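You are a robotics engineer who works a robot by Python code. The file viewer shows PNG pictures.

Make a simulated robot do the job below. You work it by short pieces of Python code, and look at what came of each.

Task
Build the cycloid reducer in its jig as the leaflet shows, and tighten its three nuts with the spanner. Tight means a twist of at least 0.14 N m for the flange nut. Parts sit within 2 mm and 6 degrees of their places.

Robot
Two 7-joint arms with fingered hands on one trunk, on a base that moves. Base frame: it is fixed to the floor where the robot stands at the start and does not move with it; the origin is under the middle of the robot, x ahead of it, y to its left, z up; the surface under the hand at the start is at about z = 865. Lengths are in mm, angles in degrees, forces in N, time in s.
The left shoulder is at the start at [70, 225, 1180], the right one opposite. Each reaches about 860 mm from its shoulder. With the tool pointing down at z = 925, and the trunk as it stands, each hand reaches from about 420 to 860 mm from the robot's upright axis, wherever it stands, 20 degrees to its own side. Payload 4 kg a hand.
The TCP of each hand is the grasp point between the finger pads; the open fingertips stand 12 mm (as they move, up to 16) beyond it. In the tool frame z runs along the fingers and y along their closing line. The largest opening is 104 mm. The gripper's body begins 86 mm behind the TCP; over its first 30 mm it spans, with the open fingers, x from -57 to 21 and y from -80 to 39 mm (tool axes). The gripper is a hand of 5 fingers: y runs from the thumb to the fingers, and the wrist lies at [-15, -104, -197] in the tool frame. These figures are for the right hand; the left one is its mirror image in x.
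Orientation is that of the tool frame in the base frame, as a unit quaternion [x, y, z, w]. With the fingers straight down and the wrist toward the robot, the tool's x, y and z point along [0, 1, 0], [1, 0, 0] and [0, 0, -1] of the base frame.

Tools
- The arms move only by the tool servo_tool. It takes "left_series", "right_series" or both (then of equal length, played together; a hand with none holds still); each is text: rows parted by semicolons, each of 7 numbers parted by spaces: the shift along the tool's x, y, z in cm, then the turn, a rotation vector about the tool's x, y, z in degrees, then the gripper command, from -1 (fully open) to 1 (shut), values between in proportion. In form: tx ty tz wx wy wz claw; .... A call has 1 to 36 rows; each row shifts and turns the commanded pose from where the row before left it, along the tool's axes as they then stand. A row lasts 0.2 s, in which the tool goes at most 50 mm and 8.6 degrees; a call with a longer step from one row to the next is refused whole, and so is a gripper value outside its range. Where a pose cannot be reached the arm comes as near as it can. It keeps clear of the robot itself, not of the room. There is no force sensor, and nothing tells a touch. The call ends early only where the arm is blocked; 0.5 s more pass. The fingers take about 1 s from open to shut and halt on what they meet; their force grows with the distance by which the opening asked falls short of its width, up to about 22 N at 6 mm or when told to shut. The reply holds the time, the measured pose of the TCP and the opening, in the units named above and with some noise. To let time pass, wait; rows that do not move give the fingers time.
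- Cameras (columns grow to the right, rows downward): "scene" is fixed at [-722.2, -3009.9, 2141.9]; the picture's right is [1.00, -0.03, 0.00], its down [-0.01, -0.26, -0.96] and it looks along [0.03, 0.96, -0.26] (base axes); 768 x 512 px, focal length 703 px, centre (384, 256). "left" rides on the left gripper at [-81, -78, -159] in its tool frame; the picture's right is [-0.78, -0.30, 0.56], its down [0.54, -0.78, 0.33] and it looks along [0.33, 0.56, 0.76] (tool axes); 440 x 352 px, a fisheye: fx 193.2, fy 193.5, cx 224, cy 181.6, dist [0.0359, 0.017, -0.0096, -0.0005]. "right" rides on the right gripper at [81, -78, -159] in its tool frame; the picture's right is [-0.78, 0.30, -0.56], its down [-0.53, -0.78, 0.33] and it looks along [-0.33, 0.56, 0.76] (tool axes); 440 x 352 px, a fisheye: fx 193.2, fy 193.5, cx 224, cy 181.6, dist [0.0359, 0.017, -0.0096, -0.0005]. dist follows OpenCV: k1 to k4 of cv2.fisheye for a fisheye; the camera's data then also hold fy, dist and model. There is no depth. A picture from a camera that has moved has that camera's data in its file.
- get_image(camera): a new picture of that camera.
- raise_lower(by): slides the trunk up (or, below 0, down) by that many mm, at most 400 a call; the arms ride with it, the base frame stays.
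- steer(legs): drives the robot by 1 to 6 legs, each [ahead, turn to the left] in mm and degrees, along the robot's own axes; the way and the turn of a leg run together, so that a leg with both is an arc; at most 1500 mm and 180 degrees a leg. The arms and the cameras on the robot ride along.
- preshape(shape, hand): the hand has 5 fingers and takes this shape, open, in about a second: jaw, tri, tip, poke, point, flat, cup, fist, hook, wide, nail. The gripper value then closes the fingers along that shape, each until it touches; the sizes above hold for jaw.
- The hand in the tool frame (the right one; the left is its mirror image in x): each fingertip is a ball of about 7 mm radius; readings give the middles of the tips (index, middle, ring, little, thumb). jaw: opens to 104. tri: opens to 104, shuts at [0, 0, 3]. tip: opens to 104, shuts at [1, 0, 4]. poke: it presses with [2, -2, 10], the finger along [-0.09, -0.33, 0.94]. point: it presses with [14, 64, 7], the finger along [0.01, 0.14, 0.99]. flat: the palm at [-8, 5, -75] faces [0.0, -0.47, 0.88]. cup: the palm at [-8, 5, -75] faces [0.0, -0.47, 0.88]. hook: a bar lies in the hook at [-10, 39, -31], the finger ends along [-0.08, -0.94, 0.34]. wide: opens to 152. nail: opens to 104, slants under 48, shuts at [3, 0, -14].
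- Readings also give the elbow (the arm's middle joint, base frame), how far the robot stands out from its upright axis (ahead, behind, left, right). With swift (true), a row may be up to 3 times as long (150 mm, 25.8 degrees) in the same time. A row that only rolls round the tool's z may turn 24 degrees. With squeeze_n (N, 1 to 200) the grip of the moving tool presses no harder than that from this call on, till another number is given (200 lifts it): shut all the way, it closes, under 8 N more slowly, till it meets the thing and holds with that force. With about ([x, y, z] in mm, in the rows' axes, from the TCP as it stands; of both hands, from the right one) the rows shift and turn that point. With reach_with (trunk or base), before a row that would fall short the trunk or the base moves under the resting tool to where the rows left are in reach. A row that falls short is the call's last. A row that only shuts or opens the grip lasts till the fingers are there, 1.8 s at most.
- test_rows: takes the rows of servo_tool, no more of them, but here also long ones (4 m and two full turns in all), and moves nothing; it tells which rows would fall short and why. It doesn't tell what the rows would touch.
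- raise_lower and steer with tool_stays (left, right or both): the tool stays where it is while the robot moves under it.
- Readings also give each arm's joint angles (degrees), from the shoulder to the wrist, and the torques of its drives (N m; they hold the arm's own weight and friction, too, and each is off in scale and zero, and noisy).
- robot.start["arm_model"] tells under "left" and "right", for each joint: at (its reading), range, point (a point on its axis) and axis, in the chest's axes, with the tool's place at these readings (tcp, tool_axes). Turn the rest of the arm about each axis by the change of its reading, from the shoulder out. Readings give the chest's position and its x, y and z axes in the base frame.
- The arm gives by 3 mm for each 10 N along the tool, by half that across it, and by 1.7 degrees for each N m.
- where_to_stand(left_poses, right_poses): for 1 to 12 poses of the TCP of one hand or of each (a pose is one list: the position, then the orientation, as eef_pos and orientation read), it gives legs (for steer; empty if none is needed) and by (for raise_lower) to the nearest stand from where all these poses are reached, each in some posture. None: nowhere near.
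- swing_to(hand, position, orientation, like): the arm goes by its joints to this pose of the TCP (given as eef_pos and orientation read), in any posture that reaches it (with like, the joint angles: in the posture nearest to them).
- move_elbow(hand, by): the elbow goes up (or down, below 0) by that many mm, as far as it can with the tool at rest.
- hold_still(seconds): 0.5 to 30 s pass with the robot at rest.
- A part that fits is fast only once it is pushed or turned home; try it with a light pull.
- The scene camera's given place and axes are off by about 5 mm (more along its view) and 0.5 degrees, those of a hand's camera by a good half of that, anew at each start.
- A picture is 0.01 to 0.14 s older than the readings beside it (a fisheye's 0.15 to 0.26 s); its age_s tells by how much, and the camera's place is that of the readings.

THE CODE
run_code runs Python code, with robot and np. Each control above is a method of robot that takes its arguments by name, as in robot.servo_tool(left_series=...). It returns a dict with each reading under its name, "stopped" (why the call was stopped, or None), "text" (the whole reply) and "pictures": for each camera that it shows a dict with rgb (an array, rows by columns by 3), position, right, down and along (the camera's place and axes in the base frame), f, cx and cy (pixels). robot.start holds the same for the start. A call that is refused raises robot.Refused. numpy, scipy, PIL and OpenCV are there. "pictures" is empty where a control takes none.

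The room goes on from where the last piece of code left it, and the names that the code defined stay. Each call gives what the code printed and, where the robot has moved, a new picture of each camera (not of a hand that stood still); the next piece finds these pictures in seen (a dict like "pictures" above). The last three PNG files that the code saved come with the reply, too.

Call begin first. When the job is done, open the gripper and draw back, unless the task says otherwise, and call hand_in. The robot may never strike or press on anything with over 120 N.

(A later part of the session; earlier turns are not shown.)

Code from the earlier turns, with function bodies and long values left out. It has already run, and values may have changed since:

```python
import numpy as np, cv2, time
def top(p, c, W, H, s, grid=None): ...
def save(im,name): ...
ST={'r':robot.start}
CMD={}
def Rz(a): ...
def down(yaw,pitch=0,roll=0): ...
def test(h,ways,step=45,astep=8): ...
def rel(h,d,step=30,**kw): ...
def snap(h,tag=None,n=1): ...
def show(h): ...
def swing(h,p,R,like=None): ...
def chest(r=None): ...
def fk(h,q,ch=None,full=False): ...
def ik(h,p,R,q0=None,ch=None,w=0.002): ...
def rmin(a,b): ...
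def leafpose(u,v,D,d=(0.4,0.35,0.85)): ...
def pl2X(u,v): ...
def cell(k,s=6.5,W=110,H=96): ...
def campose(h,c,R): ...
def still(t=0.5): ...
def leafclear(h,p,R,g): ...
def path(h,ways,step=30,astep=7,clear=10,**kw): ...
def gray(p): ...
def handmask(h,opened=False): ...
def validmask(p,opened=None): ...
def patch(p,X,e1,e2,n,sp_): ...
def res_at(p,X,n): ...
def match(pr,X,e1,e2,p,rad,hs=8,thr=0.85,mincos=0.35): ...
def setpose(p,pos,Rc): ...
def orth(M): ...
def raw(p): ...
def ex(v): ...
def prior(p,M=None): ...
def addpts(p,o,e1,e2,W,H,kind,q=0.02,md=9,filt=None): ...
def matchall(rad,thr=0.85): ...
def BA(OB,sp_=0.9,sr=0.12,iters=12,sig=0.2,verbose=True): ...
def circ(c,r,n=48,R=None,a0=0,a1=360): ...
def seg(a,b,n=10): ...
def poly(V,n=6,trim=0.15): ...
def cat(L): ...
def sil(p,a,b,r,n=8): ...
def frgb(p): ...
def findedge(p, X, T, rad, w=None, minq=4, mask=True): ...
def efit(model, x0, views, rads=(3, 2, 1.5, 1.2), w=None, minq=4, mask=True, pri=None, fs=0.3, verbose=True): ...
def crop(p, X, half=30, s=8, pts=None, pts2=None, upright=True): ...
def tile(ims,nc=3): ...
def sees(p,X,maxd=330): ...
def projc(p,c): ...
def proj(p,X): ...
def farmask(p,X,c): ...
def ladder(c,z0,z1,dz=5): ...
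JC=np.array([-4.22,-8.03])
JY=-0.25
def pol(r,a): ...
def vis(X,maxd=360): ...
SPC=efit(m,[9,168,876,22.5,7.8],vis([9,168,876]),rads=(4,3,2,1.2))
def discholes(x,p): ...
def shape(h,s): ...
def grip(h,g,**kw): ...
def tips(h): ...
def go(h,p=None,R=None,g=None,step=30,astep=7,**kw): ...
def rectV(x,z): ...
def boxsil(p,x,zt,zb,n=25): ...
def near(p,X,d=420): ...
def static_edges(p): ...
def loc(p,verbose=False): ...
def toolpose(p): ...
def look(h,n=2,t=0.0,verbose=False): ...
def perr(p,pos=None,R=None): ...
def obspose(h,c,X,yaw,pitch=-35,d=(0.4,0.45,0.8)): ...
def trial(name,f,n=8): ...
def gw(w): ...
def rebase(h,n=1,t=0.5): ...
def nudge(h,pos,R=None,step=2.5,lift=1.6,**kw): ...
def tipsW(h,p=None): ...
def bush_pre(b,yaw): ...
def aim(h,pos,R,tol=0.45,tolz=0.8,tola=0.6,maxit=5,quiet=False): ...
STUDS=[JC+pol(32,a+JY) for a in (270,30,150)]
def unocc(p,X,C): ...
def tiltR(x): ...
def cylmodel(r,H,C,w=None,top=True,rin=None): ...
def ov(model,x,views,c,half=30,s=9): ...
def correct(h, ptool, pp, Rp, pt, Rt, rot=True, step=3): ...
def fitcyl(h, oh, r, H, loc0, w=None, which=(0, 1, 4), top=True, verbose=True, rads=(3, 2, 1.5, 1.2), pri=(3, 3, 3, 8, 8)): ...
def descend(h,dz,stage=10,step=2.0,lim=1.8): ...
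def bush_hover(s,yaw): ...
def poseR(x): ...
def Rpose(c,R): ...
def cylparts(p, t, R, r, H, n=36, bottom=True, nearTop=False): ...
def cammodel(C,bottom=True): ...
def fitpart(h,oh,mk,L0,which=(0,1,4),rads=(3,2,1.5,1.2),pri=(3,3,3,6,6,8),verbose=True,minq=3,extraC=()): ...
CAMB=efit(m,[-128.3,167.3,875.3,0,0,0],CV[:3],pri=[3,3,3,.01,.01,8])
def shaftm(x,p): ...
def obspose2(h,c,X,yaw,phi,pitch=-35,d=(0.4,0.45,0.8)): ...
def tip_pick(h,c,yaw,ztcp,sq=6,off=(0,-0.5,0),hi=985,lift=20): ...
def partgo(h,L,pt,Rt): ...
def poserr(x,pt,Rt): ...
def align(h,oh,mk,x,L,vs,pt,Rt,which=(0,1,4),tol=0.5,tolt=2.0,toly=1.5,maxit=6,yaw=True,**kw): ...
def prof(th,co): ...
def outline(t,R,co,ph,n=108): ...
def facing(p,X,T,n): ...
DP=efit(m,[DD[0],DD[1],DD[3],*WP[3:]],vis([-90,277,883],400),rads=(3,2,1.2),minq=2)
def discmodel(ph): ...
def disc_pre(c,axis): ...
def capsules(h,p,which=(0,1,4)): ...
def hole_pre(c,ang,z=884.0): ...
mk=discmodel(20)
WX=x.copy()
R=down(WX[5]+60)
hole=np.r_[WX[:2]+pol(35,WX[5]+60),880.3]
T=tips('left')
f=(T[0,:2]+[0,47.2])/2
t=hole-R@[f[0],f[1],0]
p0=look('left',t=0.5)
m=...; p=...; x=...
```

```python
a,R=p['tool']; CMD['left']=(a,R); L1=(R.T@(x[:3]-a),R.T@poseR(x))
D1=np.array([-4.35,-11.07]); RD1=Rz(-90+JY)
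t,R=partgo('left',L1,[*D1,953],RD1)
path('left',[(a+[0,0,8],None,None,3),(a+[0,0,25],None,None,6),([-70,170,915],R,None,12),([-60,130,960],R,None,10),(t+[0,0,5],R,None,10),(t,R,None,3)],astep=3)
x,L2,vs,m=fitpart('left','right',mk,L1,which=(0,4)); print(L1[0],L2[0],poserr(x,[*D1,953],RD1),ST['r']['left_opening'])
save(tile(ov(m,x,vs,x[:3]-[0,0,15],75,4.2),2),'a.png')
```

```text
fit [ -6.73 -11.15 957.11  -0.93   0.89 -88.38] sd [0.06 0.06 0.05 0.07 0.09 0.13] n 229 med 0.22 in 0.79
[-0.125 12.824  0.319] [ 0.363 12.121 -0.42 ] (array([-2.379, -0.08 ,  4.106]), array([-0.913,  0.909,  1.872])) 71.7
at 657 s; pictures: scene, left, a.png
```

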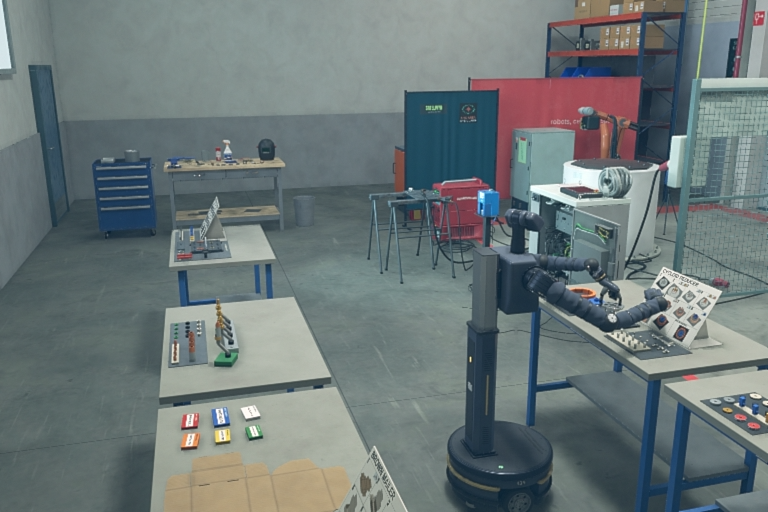

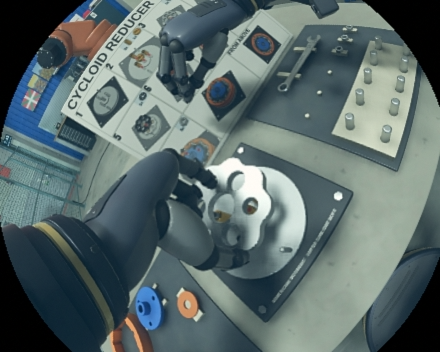

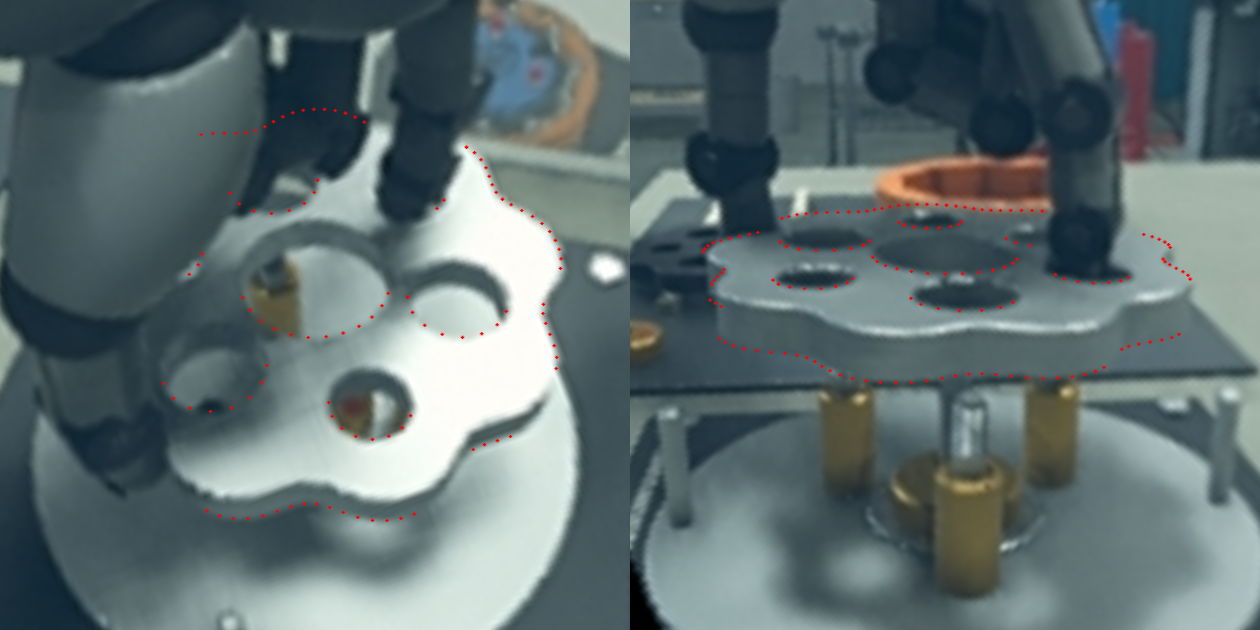

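```python
correct('left',vs[0]['tool'],x[:3],poseR(x),[JC[0],JC[1]-1,946],RD1)
x,L2,vs,m=fitpart('left','right',mk,L2,which=(0,4)); print(poserr(x,[JC[0],JC[1]-1,946],RD1))
go('left',CMD['left'][0]+np.array([JC[0],JC[1]-1,928])-x[:3],step=2.5)
x,L2,vs,m=fitpart('left','right',mk,L2,which=(0,4)); print(L2[0],poserr(x,[JC[0],JC[1]-1,928],RD1))
assert np.linalg.norm(x[:2]-JC)<2.5
go('left',CMD['left'][0]+np.array([JC[0],JC[1]-1.5,917])-x[:3],step=2)
x,L2,vs,m=fitpart('left','right',mk,L2,which=(0,4)); print(L2[0],poserr(x,[JC[0],JC[1]-1.5,917],RD1))
x,L2,vs,m,ok=align('left','right',mk,x,L2,vs,[*D1,911.5],RD1,which=(0,4),tol=0.5,tolt=1.2,toly=0.6)
save(tile(ov(m,x,vs,x[:3]+[0,0,5],75,4.2),2),'a.png'); print(ok)
```

```text
fit [ -4.95  -9.2  945.57   0.12   0.29 -91.59] sd [0.06 0.07 0.05 0.07 0.09 0.13] n 245 med 0.23 in 0.77
(array([-0.734, -0.172, -0.427]), array([ 0.12 ,  0.293, -1.339]))
fit [ -3.71  -8.51 927.53   0.12  -0.1  -91.69] sd [0.06 0.07 0.06 0.08 0.1  0.14] n 235 med 0.27 in 0.74
[ 0.589 12.053 -0.161] (array([ 0.511,  0.517, -0.473]), array([ 0.123, -0.094, -1.439]))
fit [ -4.51 -10.23 918.08   0.07  -0.06 -91.77] sd [0.06 0.07 0.05 0.07 0.1  0.13] n 232 med 0.24 in 0.79
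[ 0.656 12.237 -0.072] (array([-0.291, -0.699,  1.084]), array([ 0.069, -0.063, -1.517]))
  align [-0.18 -0.21 -0.29] [ 0.1 -0.   0. ] L [ 1.1 12.2 -0.1] in 0.75
True
at 665 s; pictures: scene, left, a.png
```

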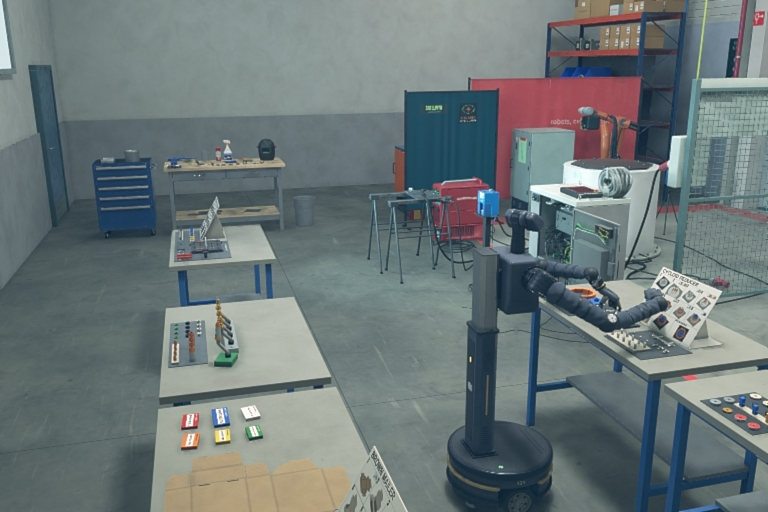

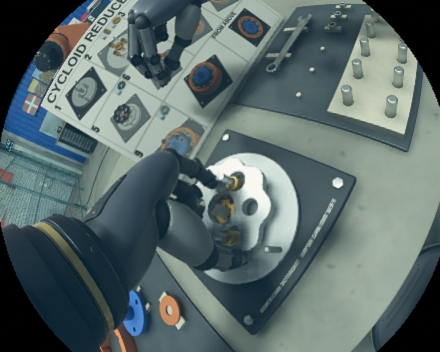

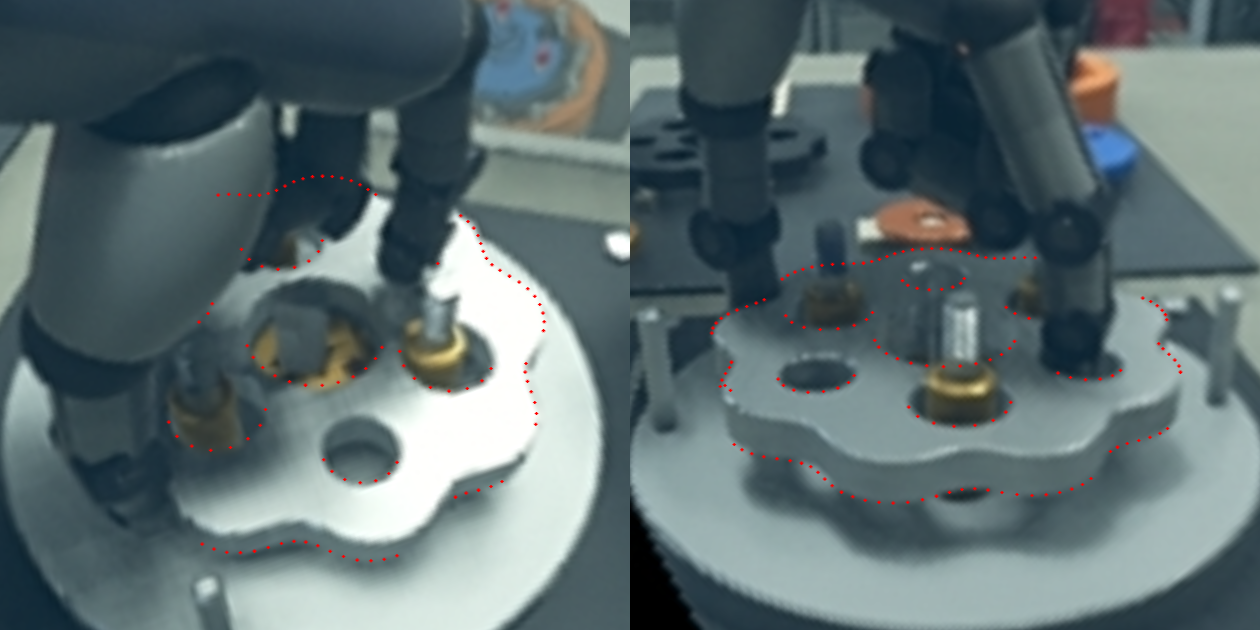

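```python
for zt in (906,902):
    go('left',CMD['left'][0]+np.r_[D1,zt]-x[:3],step=1.5); c0=CMD['left'][0].copy()
    x,L2,vs,m=fitpart('left','right',mk,L2,which=(0,4)); e,a_=poserr(x,[*D1,zt],RD1); print(L2[0],e,a_,vs[0]['tool'][0]-c0,ST['r']['left_joint torques'],tips('left')[1:4].tolist())
    if e[2]>1.5 or np.hypot(a_[0],a_[1])>1.5: break
save(tile(ov(m,x,vs,x[:3]+[0,0,15],75,4.2),2),'a.png')
```

```text
fit [ -4.26  -9.79 905.68   0.15  -0.07 -91.71] sd [0.07 0.07 0.06 0.08 0.11 0.14] n 225 med 0.25 in 0.80
[ 1.343 12.321  0.026] [ 0.088  1.283 -0.317] [ 0.147 -0.068 -1.463] [-0.183  1.124 -0.217] [19.54, 1.7, 5.85, 3.1, -0.55, 1.17, -0.02] [[8.6, -3.6, -59.4], [24.3, -4.8, -64.7], [37.4, -4.5, -71.3]]
fit [ -3.52 -11.5  902.52   0.38  -0.64 -90.54] sd [0.06 0.07 0.07 0.09 0.12 0.13] n 227 med 0.26 in 0.74
[ 0.881 12.08  -0.114] [ 0.826 -0.428  0.515] [ 0.382 -0.637 -0.291] [ 1.26  -0.176  0.367] [19.28, 1.17, 5.36, 3.38, -0.45, 1.57, 0.03] [[8.6, -3.6, -59.4], [24.3, -4.8, -64.7], [37.4, -4.5, -71.3]]
at 668 s; pictures: scene, left, a.png
```

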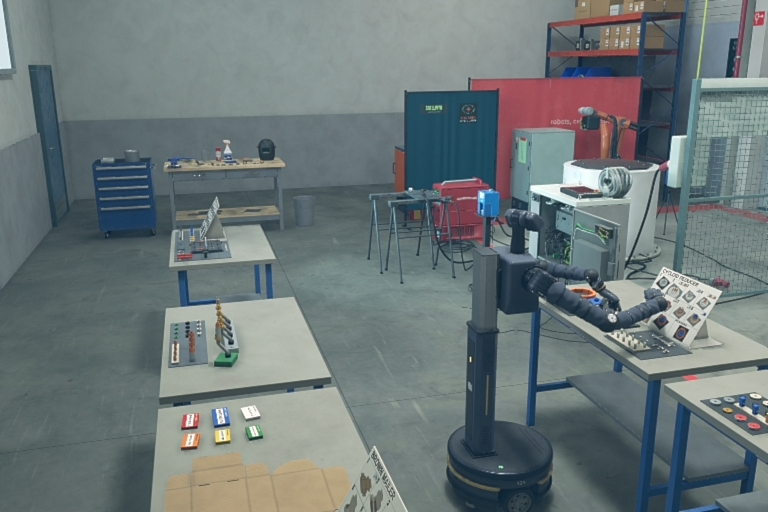

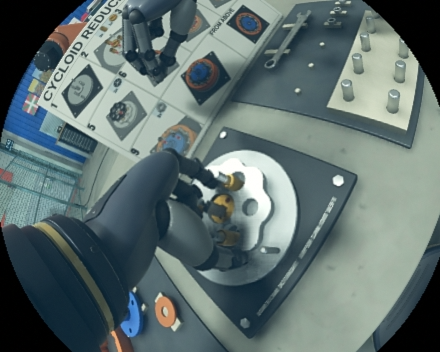

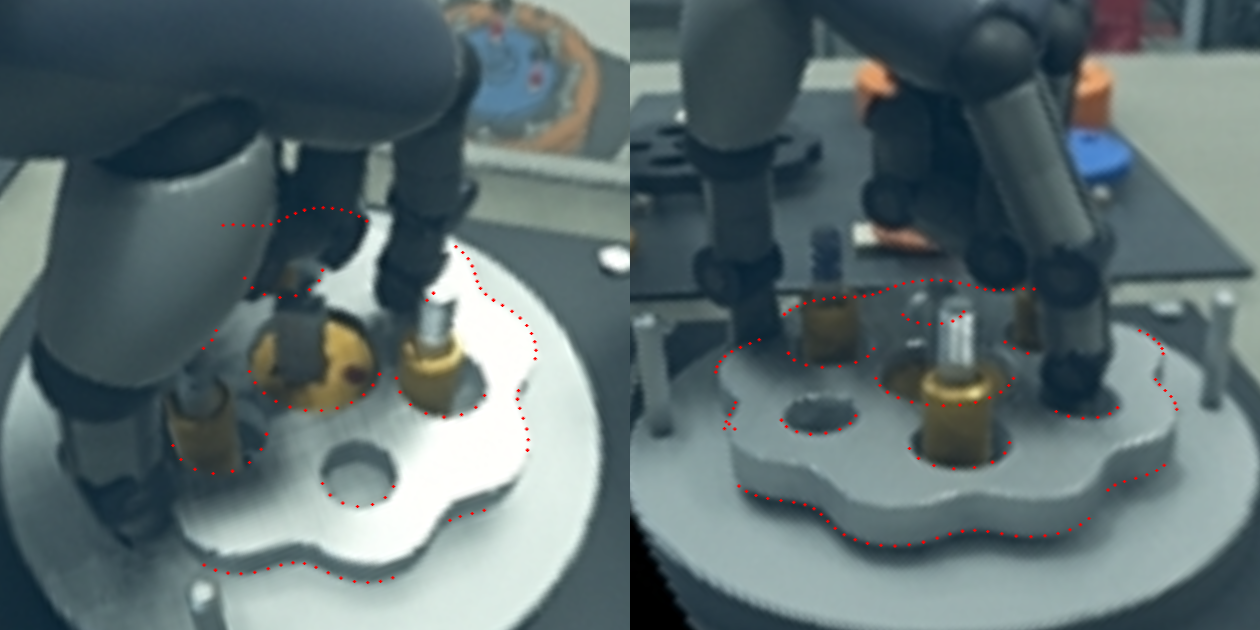

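```python
rel('left',[-0.5,0.3,-2.8],step=1.5); still()
grip('left',gw(80)); still(); print(tips('left').tolist())
rel('left',[0,0,14],step=2.5); rel('left',[0,0,40],step=10)
go('left',[20,70,985],down(-20),g=1); p=look('left',t=0.5,n=3); o=look('right')
m=mk([]); x=efit(m,[*D1,898.5,0,0,-90.3],[p,o],pri=[2,2,3,3,3,8]); WFIN=x.copy()
save(tile(ov(m,x,[p,o],x[:3],75,4),2),'a.png')
```

```text
[[0.7, 46.4, 3.6], [8.6, -3.6, -59.4], [25.0, -4.4, -65.9], [37.4, -4.5, -71.3], [0.9, -48.0, 2.1]]
fit [ -5.24 -11.53 898.34   1.37  -0.95 -90.48] sd [0.06 0.06 0.06 0.1  0.12 0.13] n 304 med 0.35 in 0.65
at 676 s; pictures: scene, left, a.png
```

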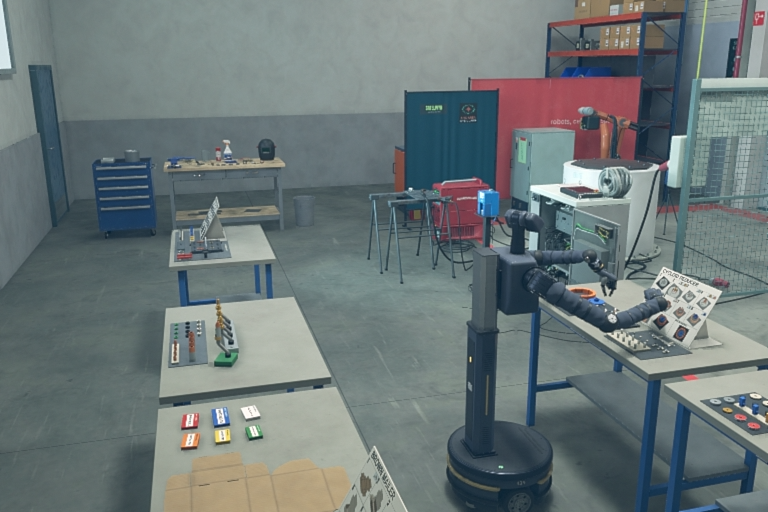

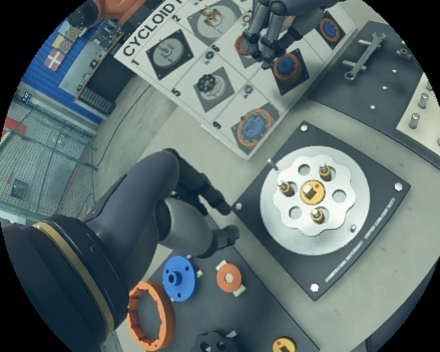

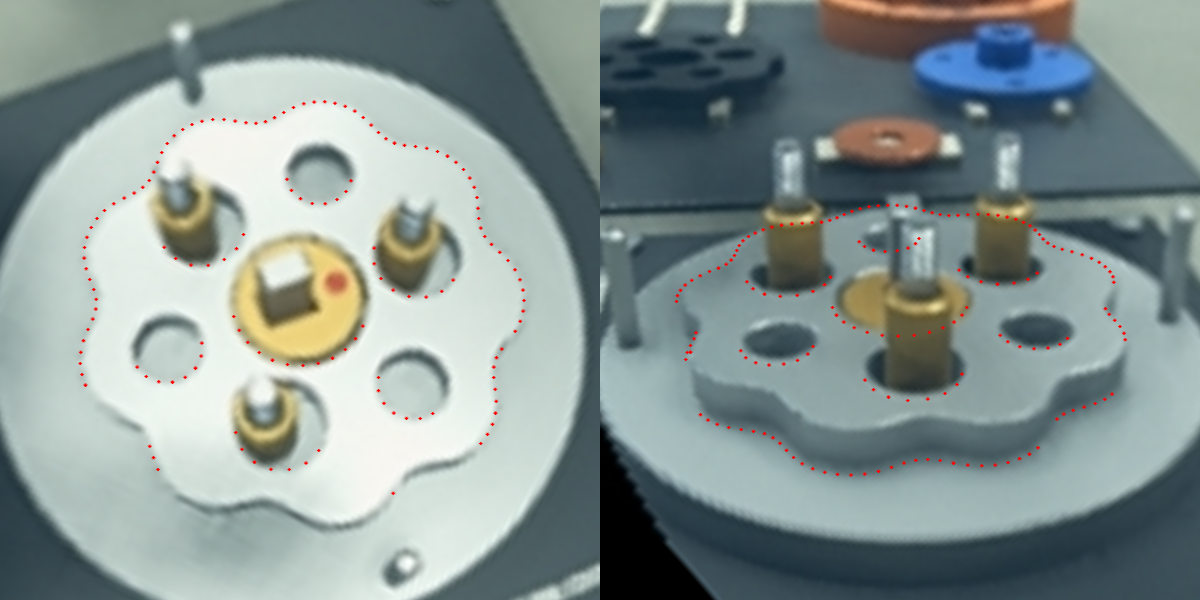

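```python
def spmodel(C):
    def m(x,p):
        R=poseR(x); t=np.array(x[:3]); L,U=cylparts(p,t,R,22.3,4,48)
        X,T=circ(t,7.9,20,R); L.append((X,T)); U.append(facing(p,X,T,R[:,2]))
        X,T=cat(L); return X,T,None,np.concatenate(U)&unocc(p,X,C)
    return m
rebase('left'); grip('left',gw(53))
p0,p=tip_pick('left',SPC,-60,878.6,sq=5)
a,R=p0['tool']; SX=np.r_[SPC[:2],877.3,0,0,0]; L0=(R.T@(SX[:3]-a),R.T@poseR(SX))
x,L1,vs,m=fitpart('left',None,spmodel,L0,which=(0,4),pri=(2,2,1,6,6,.01)); print(L0[0],L1[0]); ims=ov(m,x,vs,x[:3],35,6)
assert 36<ST['r']['left_opening']<47
t=np.r_[JC,950]-down(-60)@L1[0]
path('left',[([*CMD['left'][0][:2],975],None),([t[0],t[1],975],down(-60)),(t,None)],step=20)
x,L1,vs,m=fitpart('left','right',spmodel,L1,which=(0,4),pri=(3,3,3,8,8,.01)); print(L1[0],tips('left')[[0,4]].tolist())
save(tile(ims+ov(m,x,vs,x[:3]-[0,0,5],35,6),3),'a.png')
```

```text
aim left 1 [ 0.14 -0.59 -0.66] [-0.12  0.   -0.  ]
aim left 5 [-0.78  0.31  0.77] [-0.08  0.    0.01]
at [-0.284  0.193 -0.509] [-0.118 -0.005  0.002]
39.3 [[0.0, 25.7, 3.7], [8.3, -3.4, -56.2], [-0.3, -27.3, 3.2]]
39.6 [[0.0, 25.7, 3.7], [8.3, -3.4, -57.6], [-0.3, -27.3, 3.2]]
fit [  7.92 166.82 896.03  -1.42   1.79   0.02] sd [0.53 0.22 0.82 1.   0.67 0.01] n 39 med 0.18 in 0.79
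[ 0.15  -0.192  0.79 ] [0.857 0.144 0.835]
fit [ -5.03  -8.21 949.77  -1.41  -0.9   -0.04] sd [0.12 0.12 0.1  0.28 0.48 0.01] n 78 med 0.31 in 0.67
[-0.22  -0.133  0.346] [[0.0, 25.7, 3.7], [0.1, -27.1, 3.3]]
at 701 s; pictures: scene, left, a.png
```

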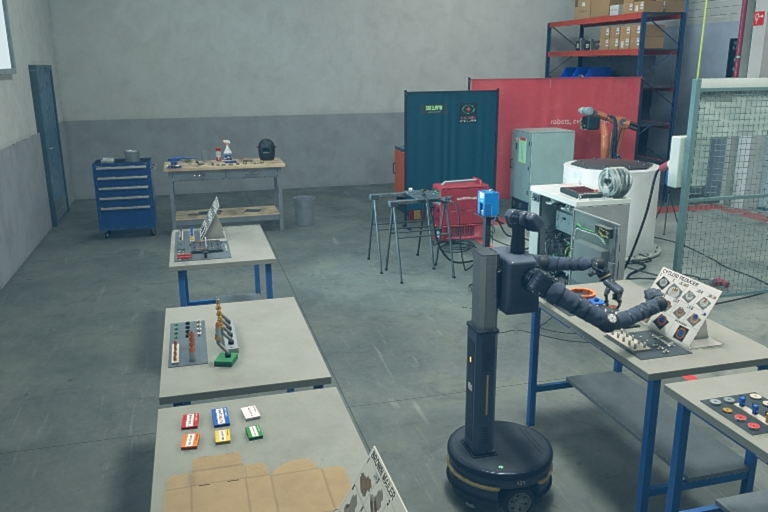

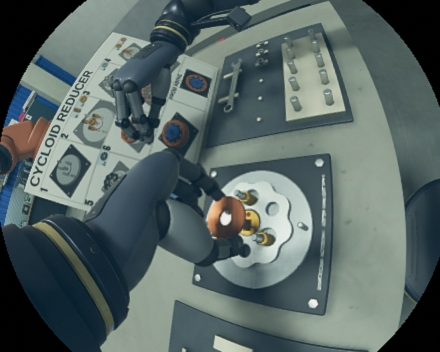

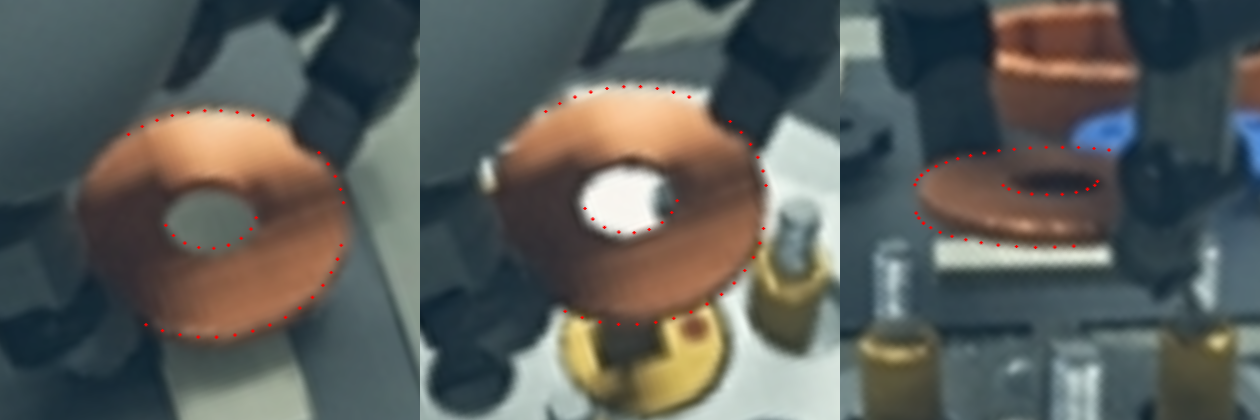

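```python
kw=dict(which=(0,4),pri=(3,3,3,8,8,.01))
go('left',CMD['left'][0]+np.r_[JC,935]-x[:3],step=3); x,L1,vs,m=fitpart('left','right',spmodel,L1,**kw)
x,L1,vs,m,ok=align('left','right',spmodel,x,L1,vs,[*JC,928.5],np.eye(3),yaw=False,tolt=3,**kw); assert ok
go('left',CMD['left'][0]+np.r_[JC,921]-x[:3],step=1.5); x,L2,vs,m=fitpart('left','right',spmodel,L1,**kw); print(L2[0])
if x[2]<922.8 and np.hypot(x[3],x[4])<5:
    go('left',CMD['left'][0]+np.r_[JC,911.5]-x[:3],step=1.5); x,L2,vs,m=fitpart('left','right',spmodel,L2,**kw); print(L2[0])
save(tile(ov(m,x,vs,x[:3],45,6),2),'a.png')
```

```text
fit [ -4.66  -7.26 937.15  -2.99   5.75  -0.03] sd [0.11 0.14 0.1  0.31 0.35 0.01] n 72 med 0.24 in 0.79
  align [-1.08  0.92  0.57] [-1.  -1.2 -0.2] L [-0.2 -1.  -1.2] in 0.59
  align [-1.11  0.27  1.3 ] [-2.8 -3.4 -0.2] L [-0.8 -1.6 -1.4] in 0.70
  align [-0.2  -0.85 -1.15] [ 1.4 -0.  -0.2] L [-0.8 -1.3 -0.9] in 0.72
  align [-0.02  0.29  0.96] [ 1.   0.3 -0.2] L [-0.8 -1.4 -1.2] in 0.63
fit [ -4.51  -7.66 919.82   0.8    1.07  -0.17] sd [0.12 0.12 0.11 0.39 0.42 0.01] n 68 med 0.34 in 0.69
[-0.392 -1.195 -0.847]
fit [ -4.7   -7.24 914.19   0.59   2.57  -0.19] sd [0.13 0.12 0.13 0.4  0.41 0.01] n 70 med 0.33 in 0.67
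[-0.42  -2.444 -1.261]
at 712 s; pictures: scene, left, a.png
```

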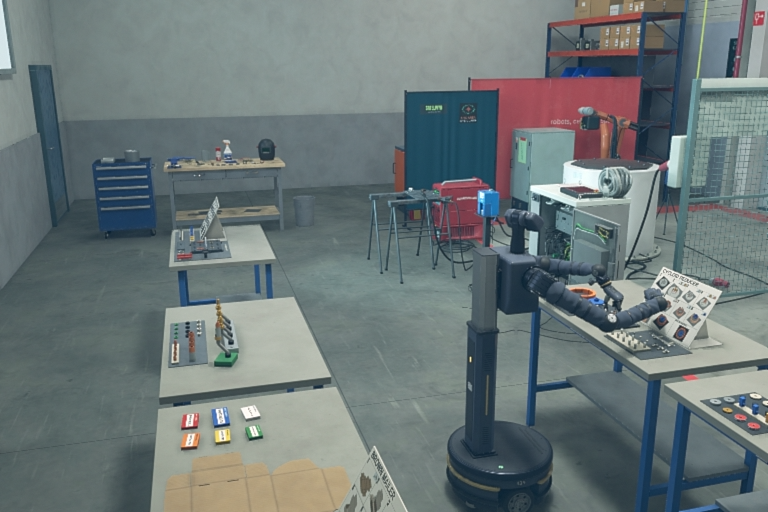

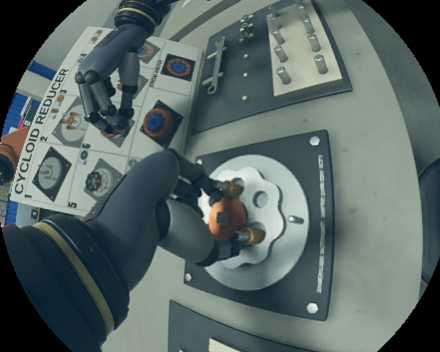

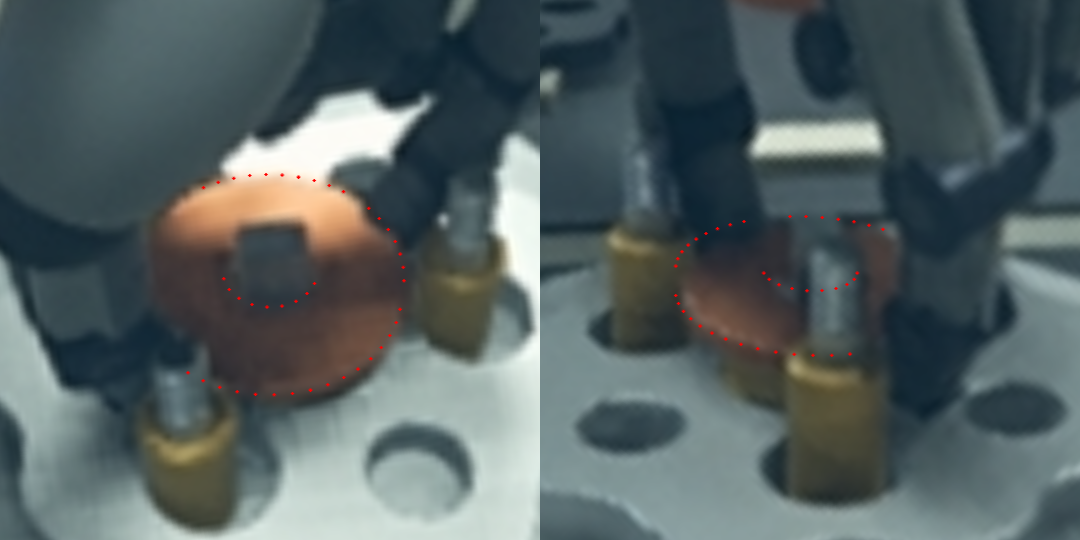

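```python
grip('left',gw(51)); still(); rel('left',[0,0,50],step=6)
go('left',[0,60,985],down(-60)); p=look('left',t=0.5,n=3); o=look('right')
m=spmodel([]); x=efit(m,[*JC,902.5,0,0,0],[p,o],pri=[2,2,3,3,3,.01]); ims=ov(m,x,[p,o],x[:3],40,5)
rebase('left'); print(test('left',[([-128,167,985],down(-150))]))
grip('left',gw(42))
p0,p=tip_pick('left',CAMB,-150.2,877.2)
a,R=p0['tool']; CB=CAMB.copy(); CB[2]=875.3; L0=(R.T@(CB[:3]-a),R.T@poseR(CB))
x,L1,vs,m=fitpart('left',None,cammodel,L0,which=(0,4),pri=(2,2,1,6,6,8)); print(L0[0],L1[0]); show('left')
save(tile(ims+ov(m,x,vs,x[:3],40,5),3),'a.png')
```

```text
fit [ -4.3   -7.66 902.85   0.01   0.28   0.  ] sd [0.09 0.11 0.09 0.29 0.38 0.01] n 111 med 0.24 in 0.78
every row is in reach
left fingertips at the last pose, as now bent (base frame): [[331.0, 435.0, 981.0], [364.0, 453.0, 1033.0], [377.0, 444.0, 1040.0], [385.0, 436.0, 1047.0], [378.0, 481.0, 982.0]]
aim left 1 [ 0.19 -0.55  0.87] [-0.31 -0.17 -0.03]
aim left 0 [ 0.08  0.17 -0.26] [-0.33 -0.27 -0.06]
at [ 0.609 -0.049  1.127] [-0.384 -0.098 -0.046]
29.6 [[0.0, 20.9, 3.6], [7.6, -3.9, -57.1], [-0.1, -22.4, 2.8]]
29.6 [[0.0, 20.9, 3.6], [7.7, -2.9, -58.9], [-1.2, -21.7, 2.6]]
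fit [-128.34  168.77  896.52    1.31   -0.9     1.04] sd [0.15 0.44 0.68 0.92 1.52 1.36] n 59 med 0.19 in 0.68
[-0.365 -0.002  3.024] [-1.035 -0.621  2.161]
left pos [-128.3  168.2  897.9] err [ 0.06  0.68 -0.77] [0.04 0.25 0.13] open 29.6 q [69.8, 39.0, -74.6, 85.5, 110.2, -100.0, -101.6] t 731.8
at 732 s; pictures: scene, left, a.png
```

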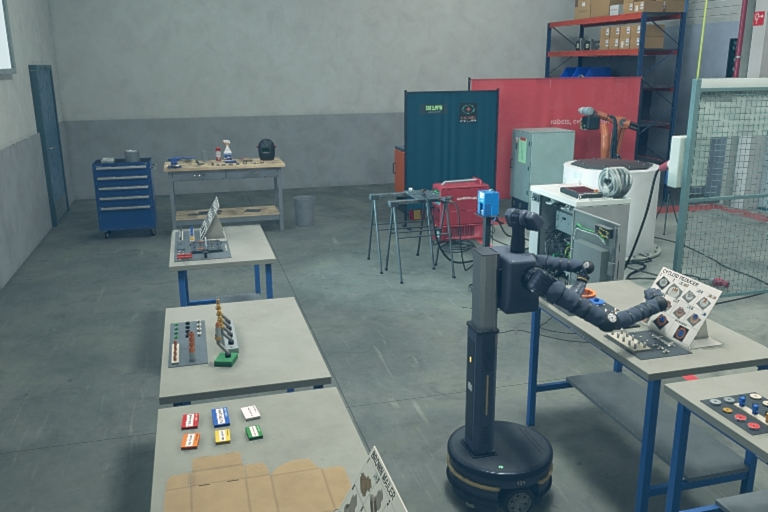

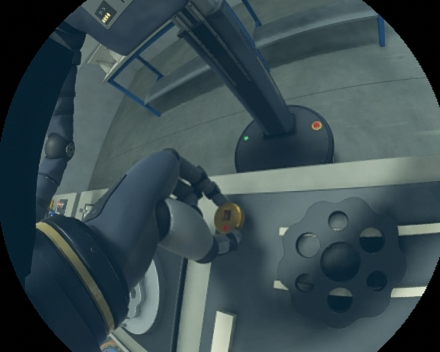

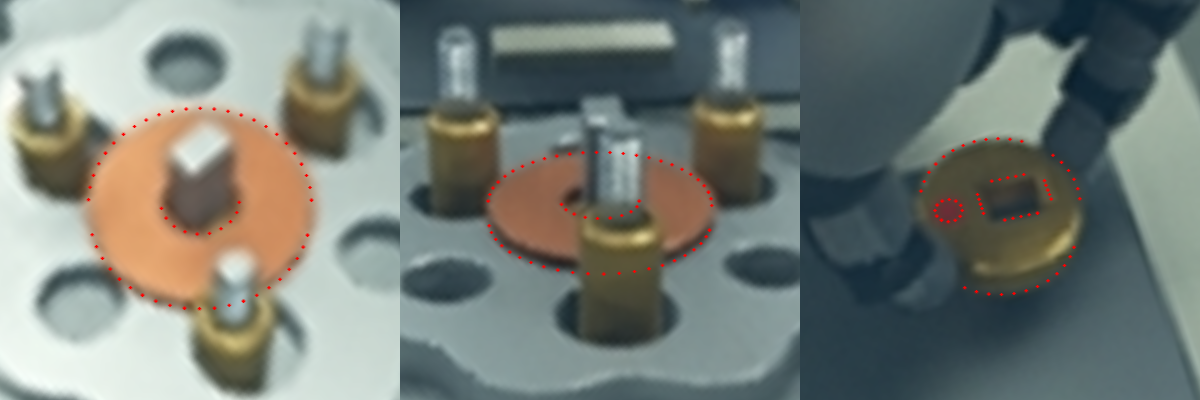

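```python
CAM2=JC+pol(3,90+JY); RC2=Rz(90+JY)
t,R=partgo('left',(L1[0],down(-60.2).T@RC2),[*CAM2,948],RC2)
path('left',[([*CMD['left'][0][:2],975],None),([t[0],t[1]+30,975],R),([t[0],t[1],965],R),(t,R)],step=20,astep=5)
x,L1,vs,m=fitpart('left','right',cammodel,L1,which=(0,4)); print(L1[0],tips('left')[[0,4]].tolist())
ims=ov(m,x,vs,x[:3]-[0,0,10],35,5)
go('left',CMD['left'][0]+np.r_[CAM2,938]-x[:3],step=2.5); x,L1,vs,m=fitpart('left','right',cammodel,L1,which=(0,4))
x,L1,vs,m,ok=align('left','right',cammodel,x,L1,vs,[*CAM2,934.5],RC2,which=(0,4),tolt=2.5,toly=2.2); assert ok
go('left',CMD['left'][0]+[*(CAM2-x[:2]),927-x[2]],step=1.5)
x,L2,vs,m=fitpart('left','right',cammodel,L1,which=(0,4)); print(L2[0],poserr(x,[*CAM2,927],RC2),tips('left')[[0,4]].tolist())
save(tile(ims+ov(m,x,vs,x[:3]-[0,0,10],35,5),4),'a.png')
```

```text
fit [ -3.11  -5.71 945.45  -1.64  -1.12  89.5 ] sd [0.1  0.1  0.09 0.5  0.68 0.82] n 102 med 0.21 in 0.73
[-0.816 -0.481  3.009] [[0.0, 20.9, 3.6], [-1.2, -21.7, 2.6]]
fit [ -3.65  -4.33 937.25   1.21   0.14  92.9 ] sd [0.1  0.1  0.09 0.47 0.69 0.85] n 113 med 0.31 in 0.65
  align [-0.09 -0.13  1.26] [-3.4  0.2 -0.4] L [-0.6 -0.4  3. ] in 0.68
  align [ 0.19 -0.58 -1.05] [3.3 0.7 1.6] L [-0.5  0.2  3.6] in 0.58
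  align [-0.38  1.57  0.4 ] [-4.  2. -1.] L [-0.2 -0.4  3.1] in 0.82
  align [-0.57  0.67  0.42] [-0.1 -4.  -2.8] L [-0.8 -0.5  3. ] in 0.70
  align [ 0.51 -0.97 -1.15] [2.2 2.3 3. ] L [-0.5 -0.3  3.1] in 0.65
  align [ 0.18 -0.39  0.28] [ 1.2 -0.3  0.8] L [-0.4  0.   3.8] in 0.65
fit [ -5.06  -4.51 927.89  -1.51  -1.94  88.89] sd [0.11 0.09 0.09 0.48 0.76 0.85] n 104 med 0.20 in 0.71
[-0.703 -0.092  2.912] (array([-0.85 ,  0.521,  0.892]), array([-1.497, -1.955, -0.858])) [[0.0, 20.9, 3.6], [-1.2, -21.7, 2.6]]
at 749 s; pictures: scene, left, a.png
```

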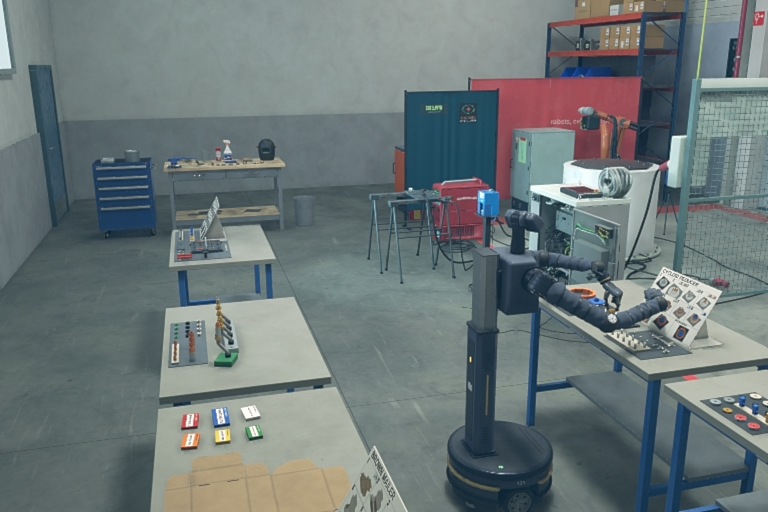

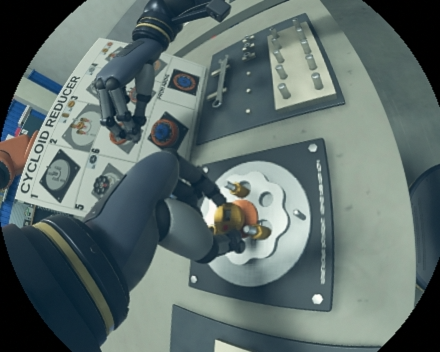

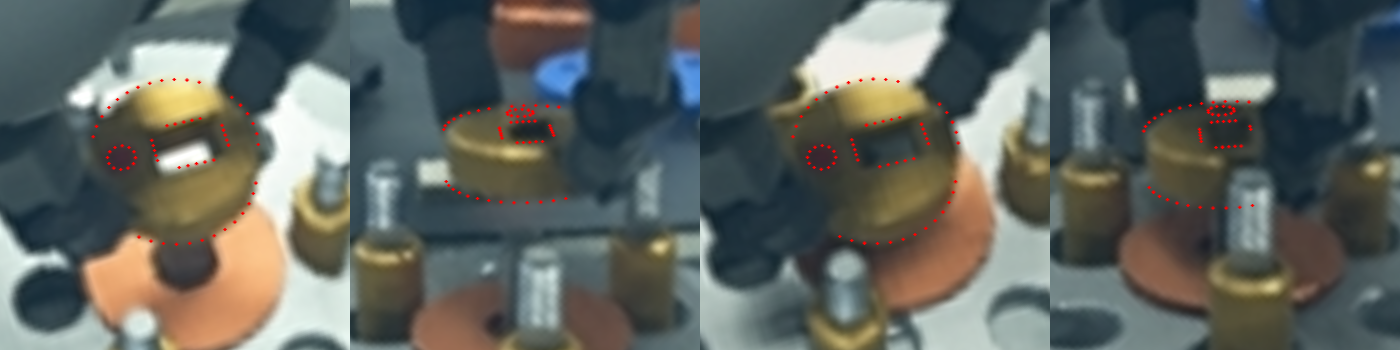

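```python
rel('left',[0.5,-0.3,0])
ok=descend('left',x[2]-914.0,stage=5,step=1.5,lim=2.2)
assert ok
grip('left',gw(39)); still(); rel('left',[0,0,50],step=6)
p,R=campose('left',[-15,10,1135],down(-20)); go('left',p,R,g=1); p=look('left',t=0.5,n=3); o=look('right')
m=cammodel([],False); x=efit(m,[*CAM2,912.6,0,0,90],[p,o],pri=[2,2,3,1,1,8]); C2FIN=x.copy()
save(tile([top(p,[*JC,912.6],130,130,4.5,10)]+ov(m,x,[o],x[:3],65,4.5),2),'a.png')
```

```text
down z 931.8 [ 1.2 -1.3  5.6] [-0.1 -0.1 -0.5] 27.2
RESIST
Traceback (most recent call last):
  File "code69", line 4, in <module>
    assert ok
           ^^
AssertionError
at 751 s; pictures: scene
```

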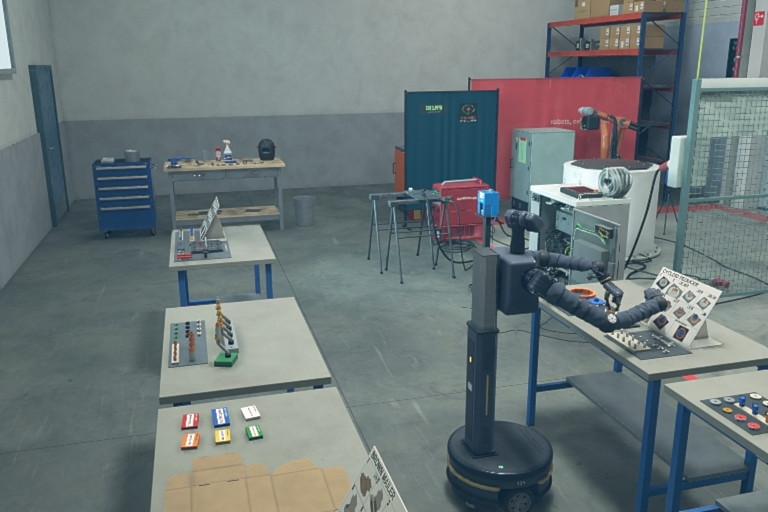

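```python
p=look('left',n=2); o=look('right',n=2); print(tips('left').tolist(),ST['r']['left_joint torques'])
ims=[crop(p,[*CAM2,935],55,5.5,tipsW('left',p),[[*s_,932.5] for s_ in STUDS]),crop(o,[*CAM2,940],55,5.5,tipsW('left',p),[[*s_,932.5] for s_ in STUDS])]
rel('left',[0,0,5],step=2.5); x,L2,vs,m=fitpart('left','right',cammodel,L2,which=(0,4)); print(L2[0],poserr(x,[*CAM2,927],RC2),vs[0]['tool'],tips('left').tolist(),ST['r']['left_joint torques'])
save(tile(ims,2),'a.png')
```

```text
[[-0.3, 17.7, 3.8], [7.7, -2.9, -58.9], [25.0, -4.5, -64.6], [37.2, -5.3, -70.0], [0.7, -16.9, 2.0]] [15.38, 2.7, 1.82, 0.93, -0.12, -0.13, -0.18]
fit [ -3.72  -8.5  931.6    9.31 -15.7  100.59] sd [0.14 0.12 0.12 0.72 1.47 1.06] n 70 med 0.31 in 0.67
[-2.39   1.985  1.116] (array([ 0.488, -3.466,  4.598]), array([  7.795, -16.531,  10.746])) (array([ -2.463,  -5.681, 932.78 ]), array([[ 0.899,  0.438,  0.022],
       [ 0.437, -0.899,  0.014],
       [ 0.026, -0.003, -1.   ]])) [[-0.3, 17.7, 3.8], [7.7, -2.9, -58.9], [25.0, -4.5, -64.6], [37.2, -5.3, -70.0], [0.7, -16.9, 2.0]] [17.73, 4.23, 4.04, 1.13, -0.1, 0.3, -0.11]
at 752 s; pictures: scene, a.png
```

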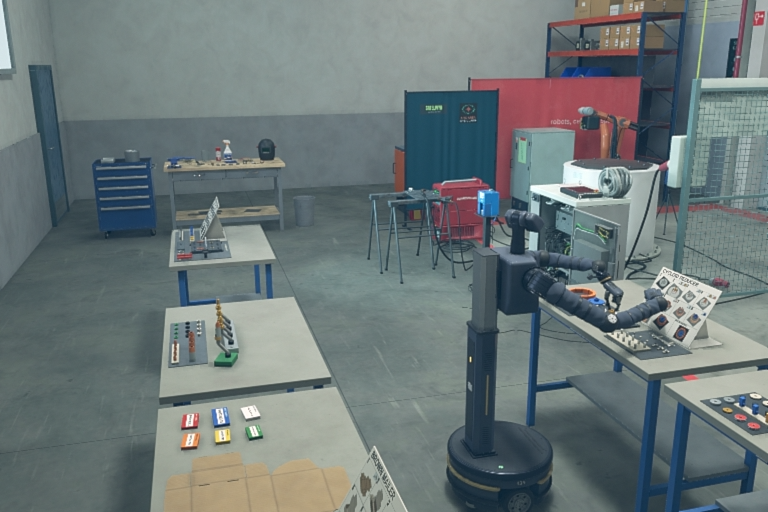

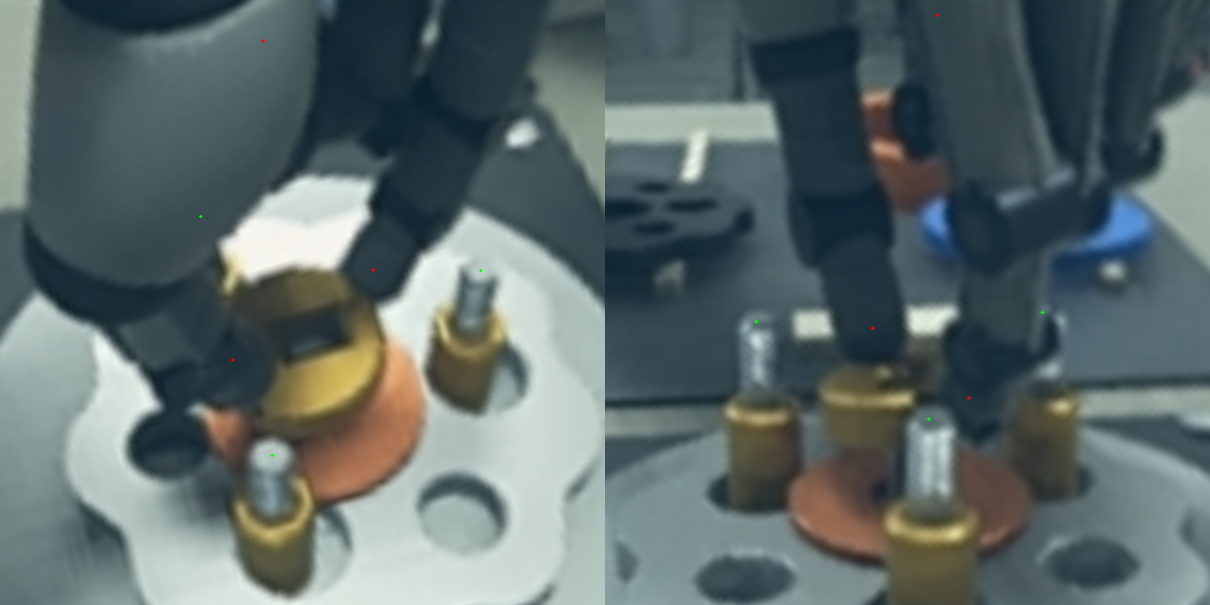

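```python
rel('left',[0,0,8],step=2); grip('left',gw(42)); still(); rel('left',[0,0,22],step=5)
p=look('left',t=0.5,n=3); o=look('right',n=3)
save(tile([crop(p,[*CAM2,920],35,8),crop(o,[*CAM2,920],35,8)],2),'a.png')
```

```text
at 756 s; pictures: scene, left, a.png
```

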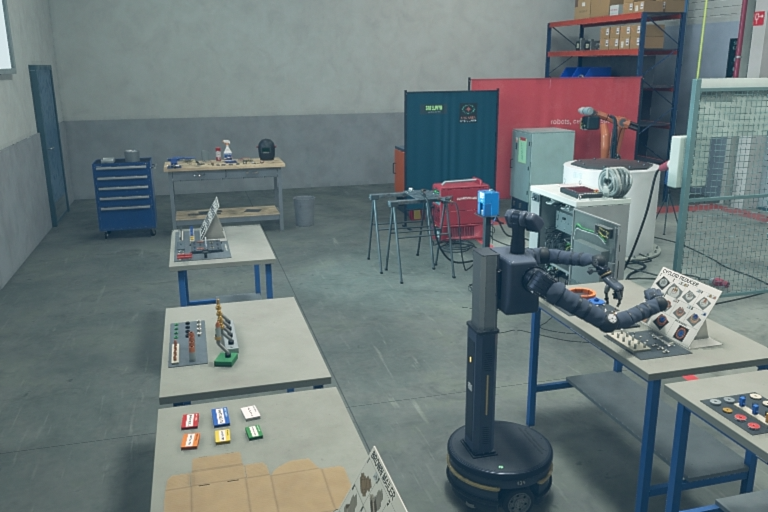

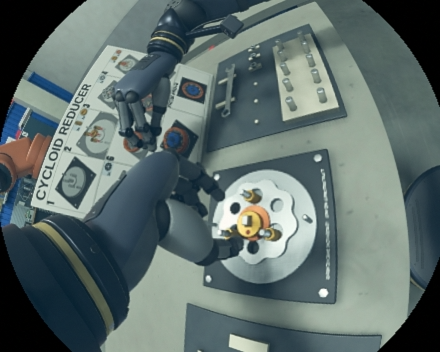

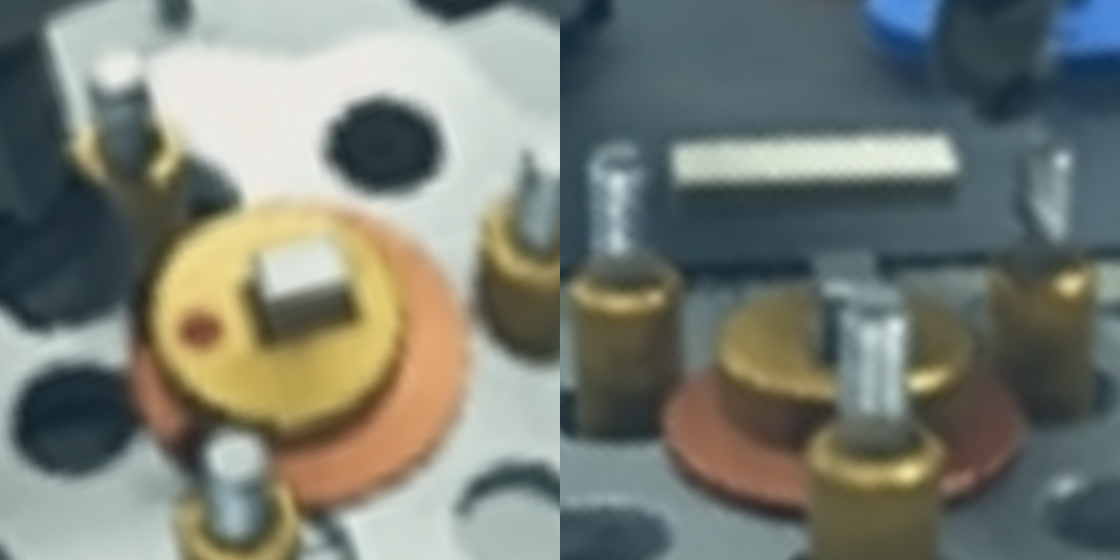

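```python
rebase('left'); rel('left',[0,0,25]); p,R=campose('left',[-15,10,1145],down(-20)); go('left',p,R,g=1); p=look('left',t=0.5,n=3); o=look('right')
m=cammodel([],False); x=efit(m,[*CAM2,912.6,0,0,90],[p,o],pri=[2,2,3,1,1,8]); C2FIN=x.copy()
im=[top(p,[*JC,912.6],130,130,4.5,10)]
WV=[]
for c,y in (((-95,280,1110),0),((-140,230,1110),-30),((-50,240,1110),-10)):
    p,R=campose('left',c,down(y)); go('left',p,R); WV.append(look('left',n=3,t=0.5))
m=discmodel(0)([]); DX=efit(m,[*DP[:2],883.2,0,0,DP[2]],WV,pri=[5,5,1,.2,.2,5],minq=2)
save(tile(im+[top(WV[0],[-92,277,873.3],130,130,4.5,10)],2),'a.png')
```

```text
fit [ -5.12  -4.9  913.61   0.78  -0.07  85.56] sd [0.1  0.1  0.18 0.78 0.75 0.8 ] n 101 med 0.38 in 0.65
fit [-93.24 277.35 883.78  -0.05  -0.18   4.56] sd [0.04 0.04 0.1  0.15 0.15 0.07] n 448 med 0.27 in 0.78
at 766 s; pictures: scene, left, a.png
```

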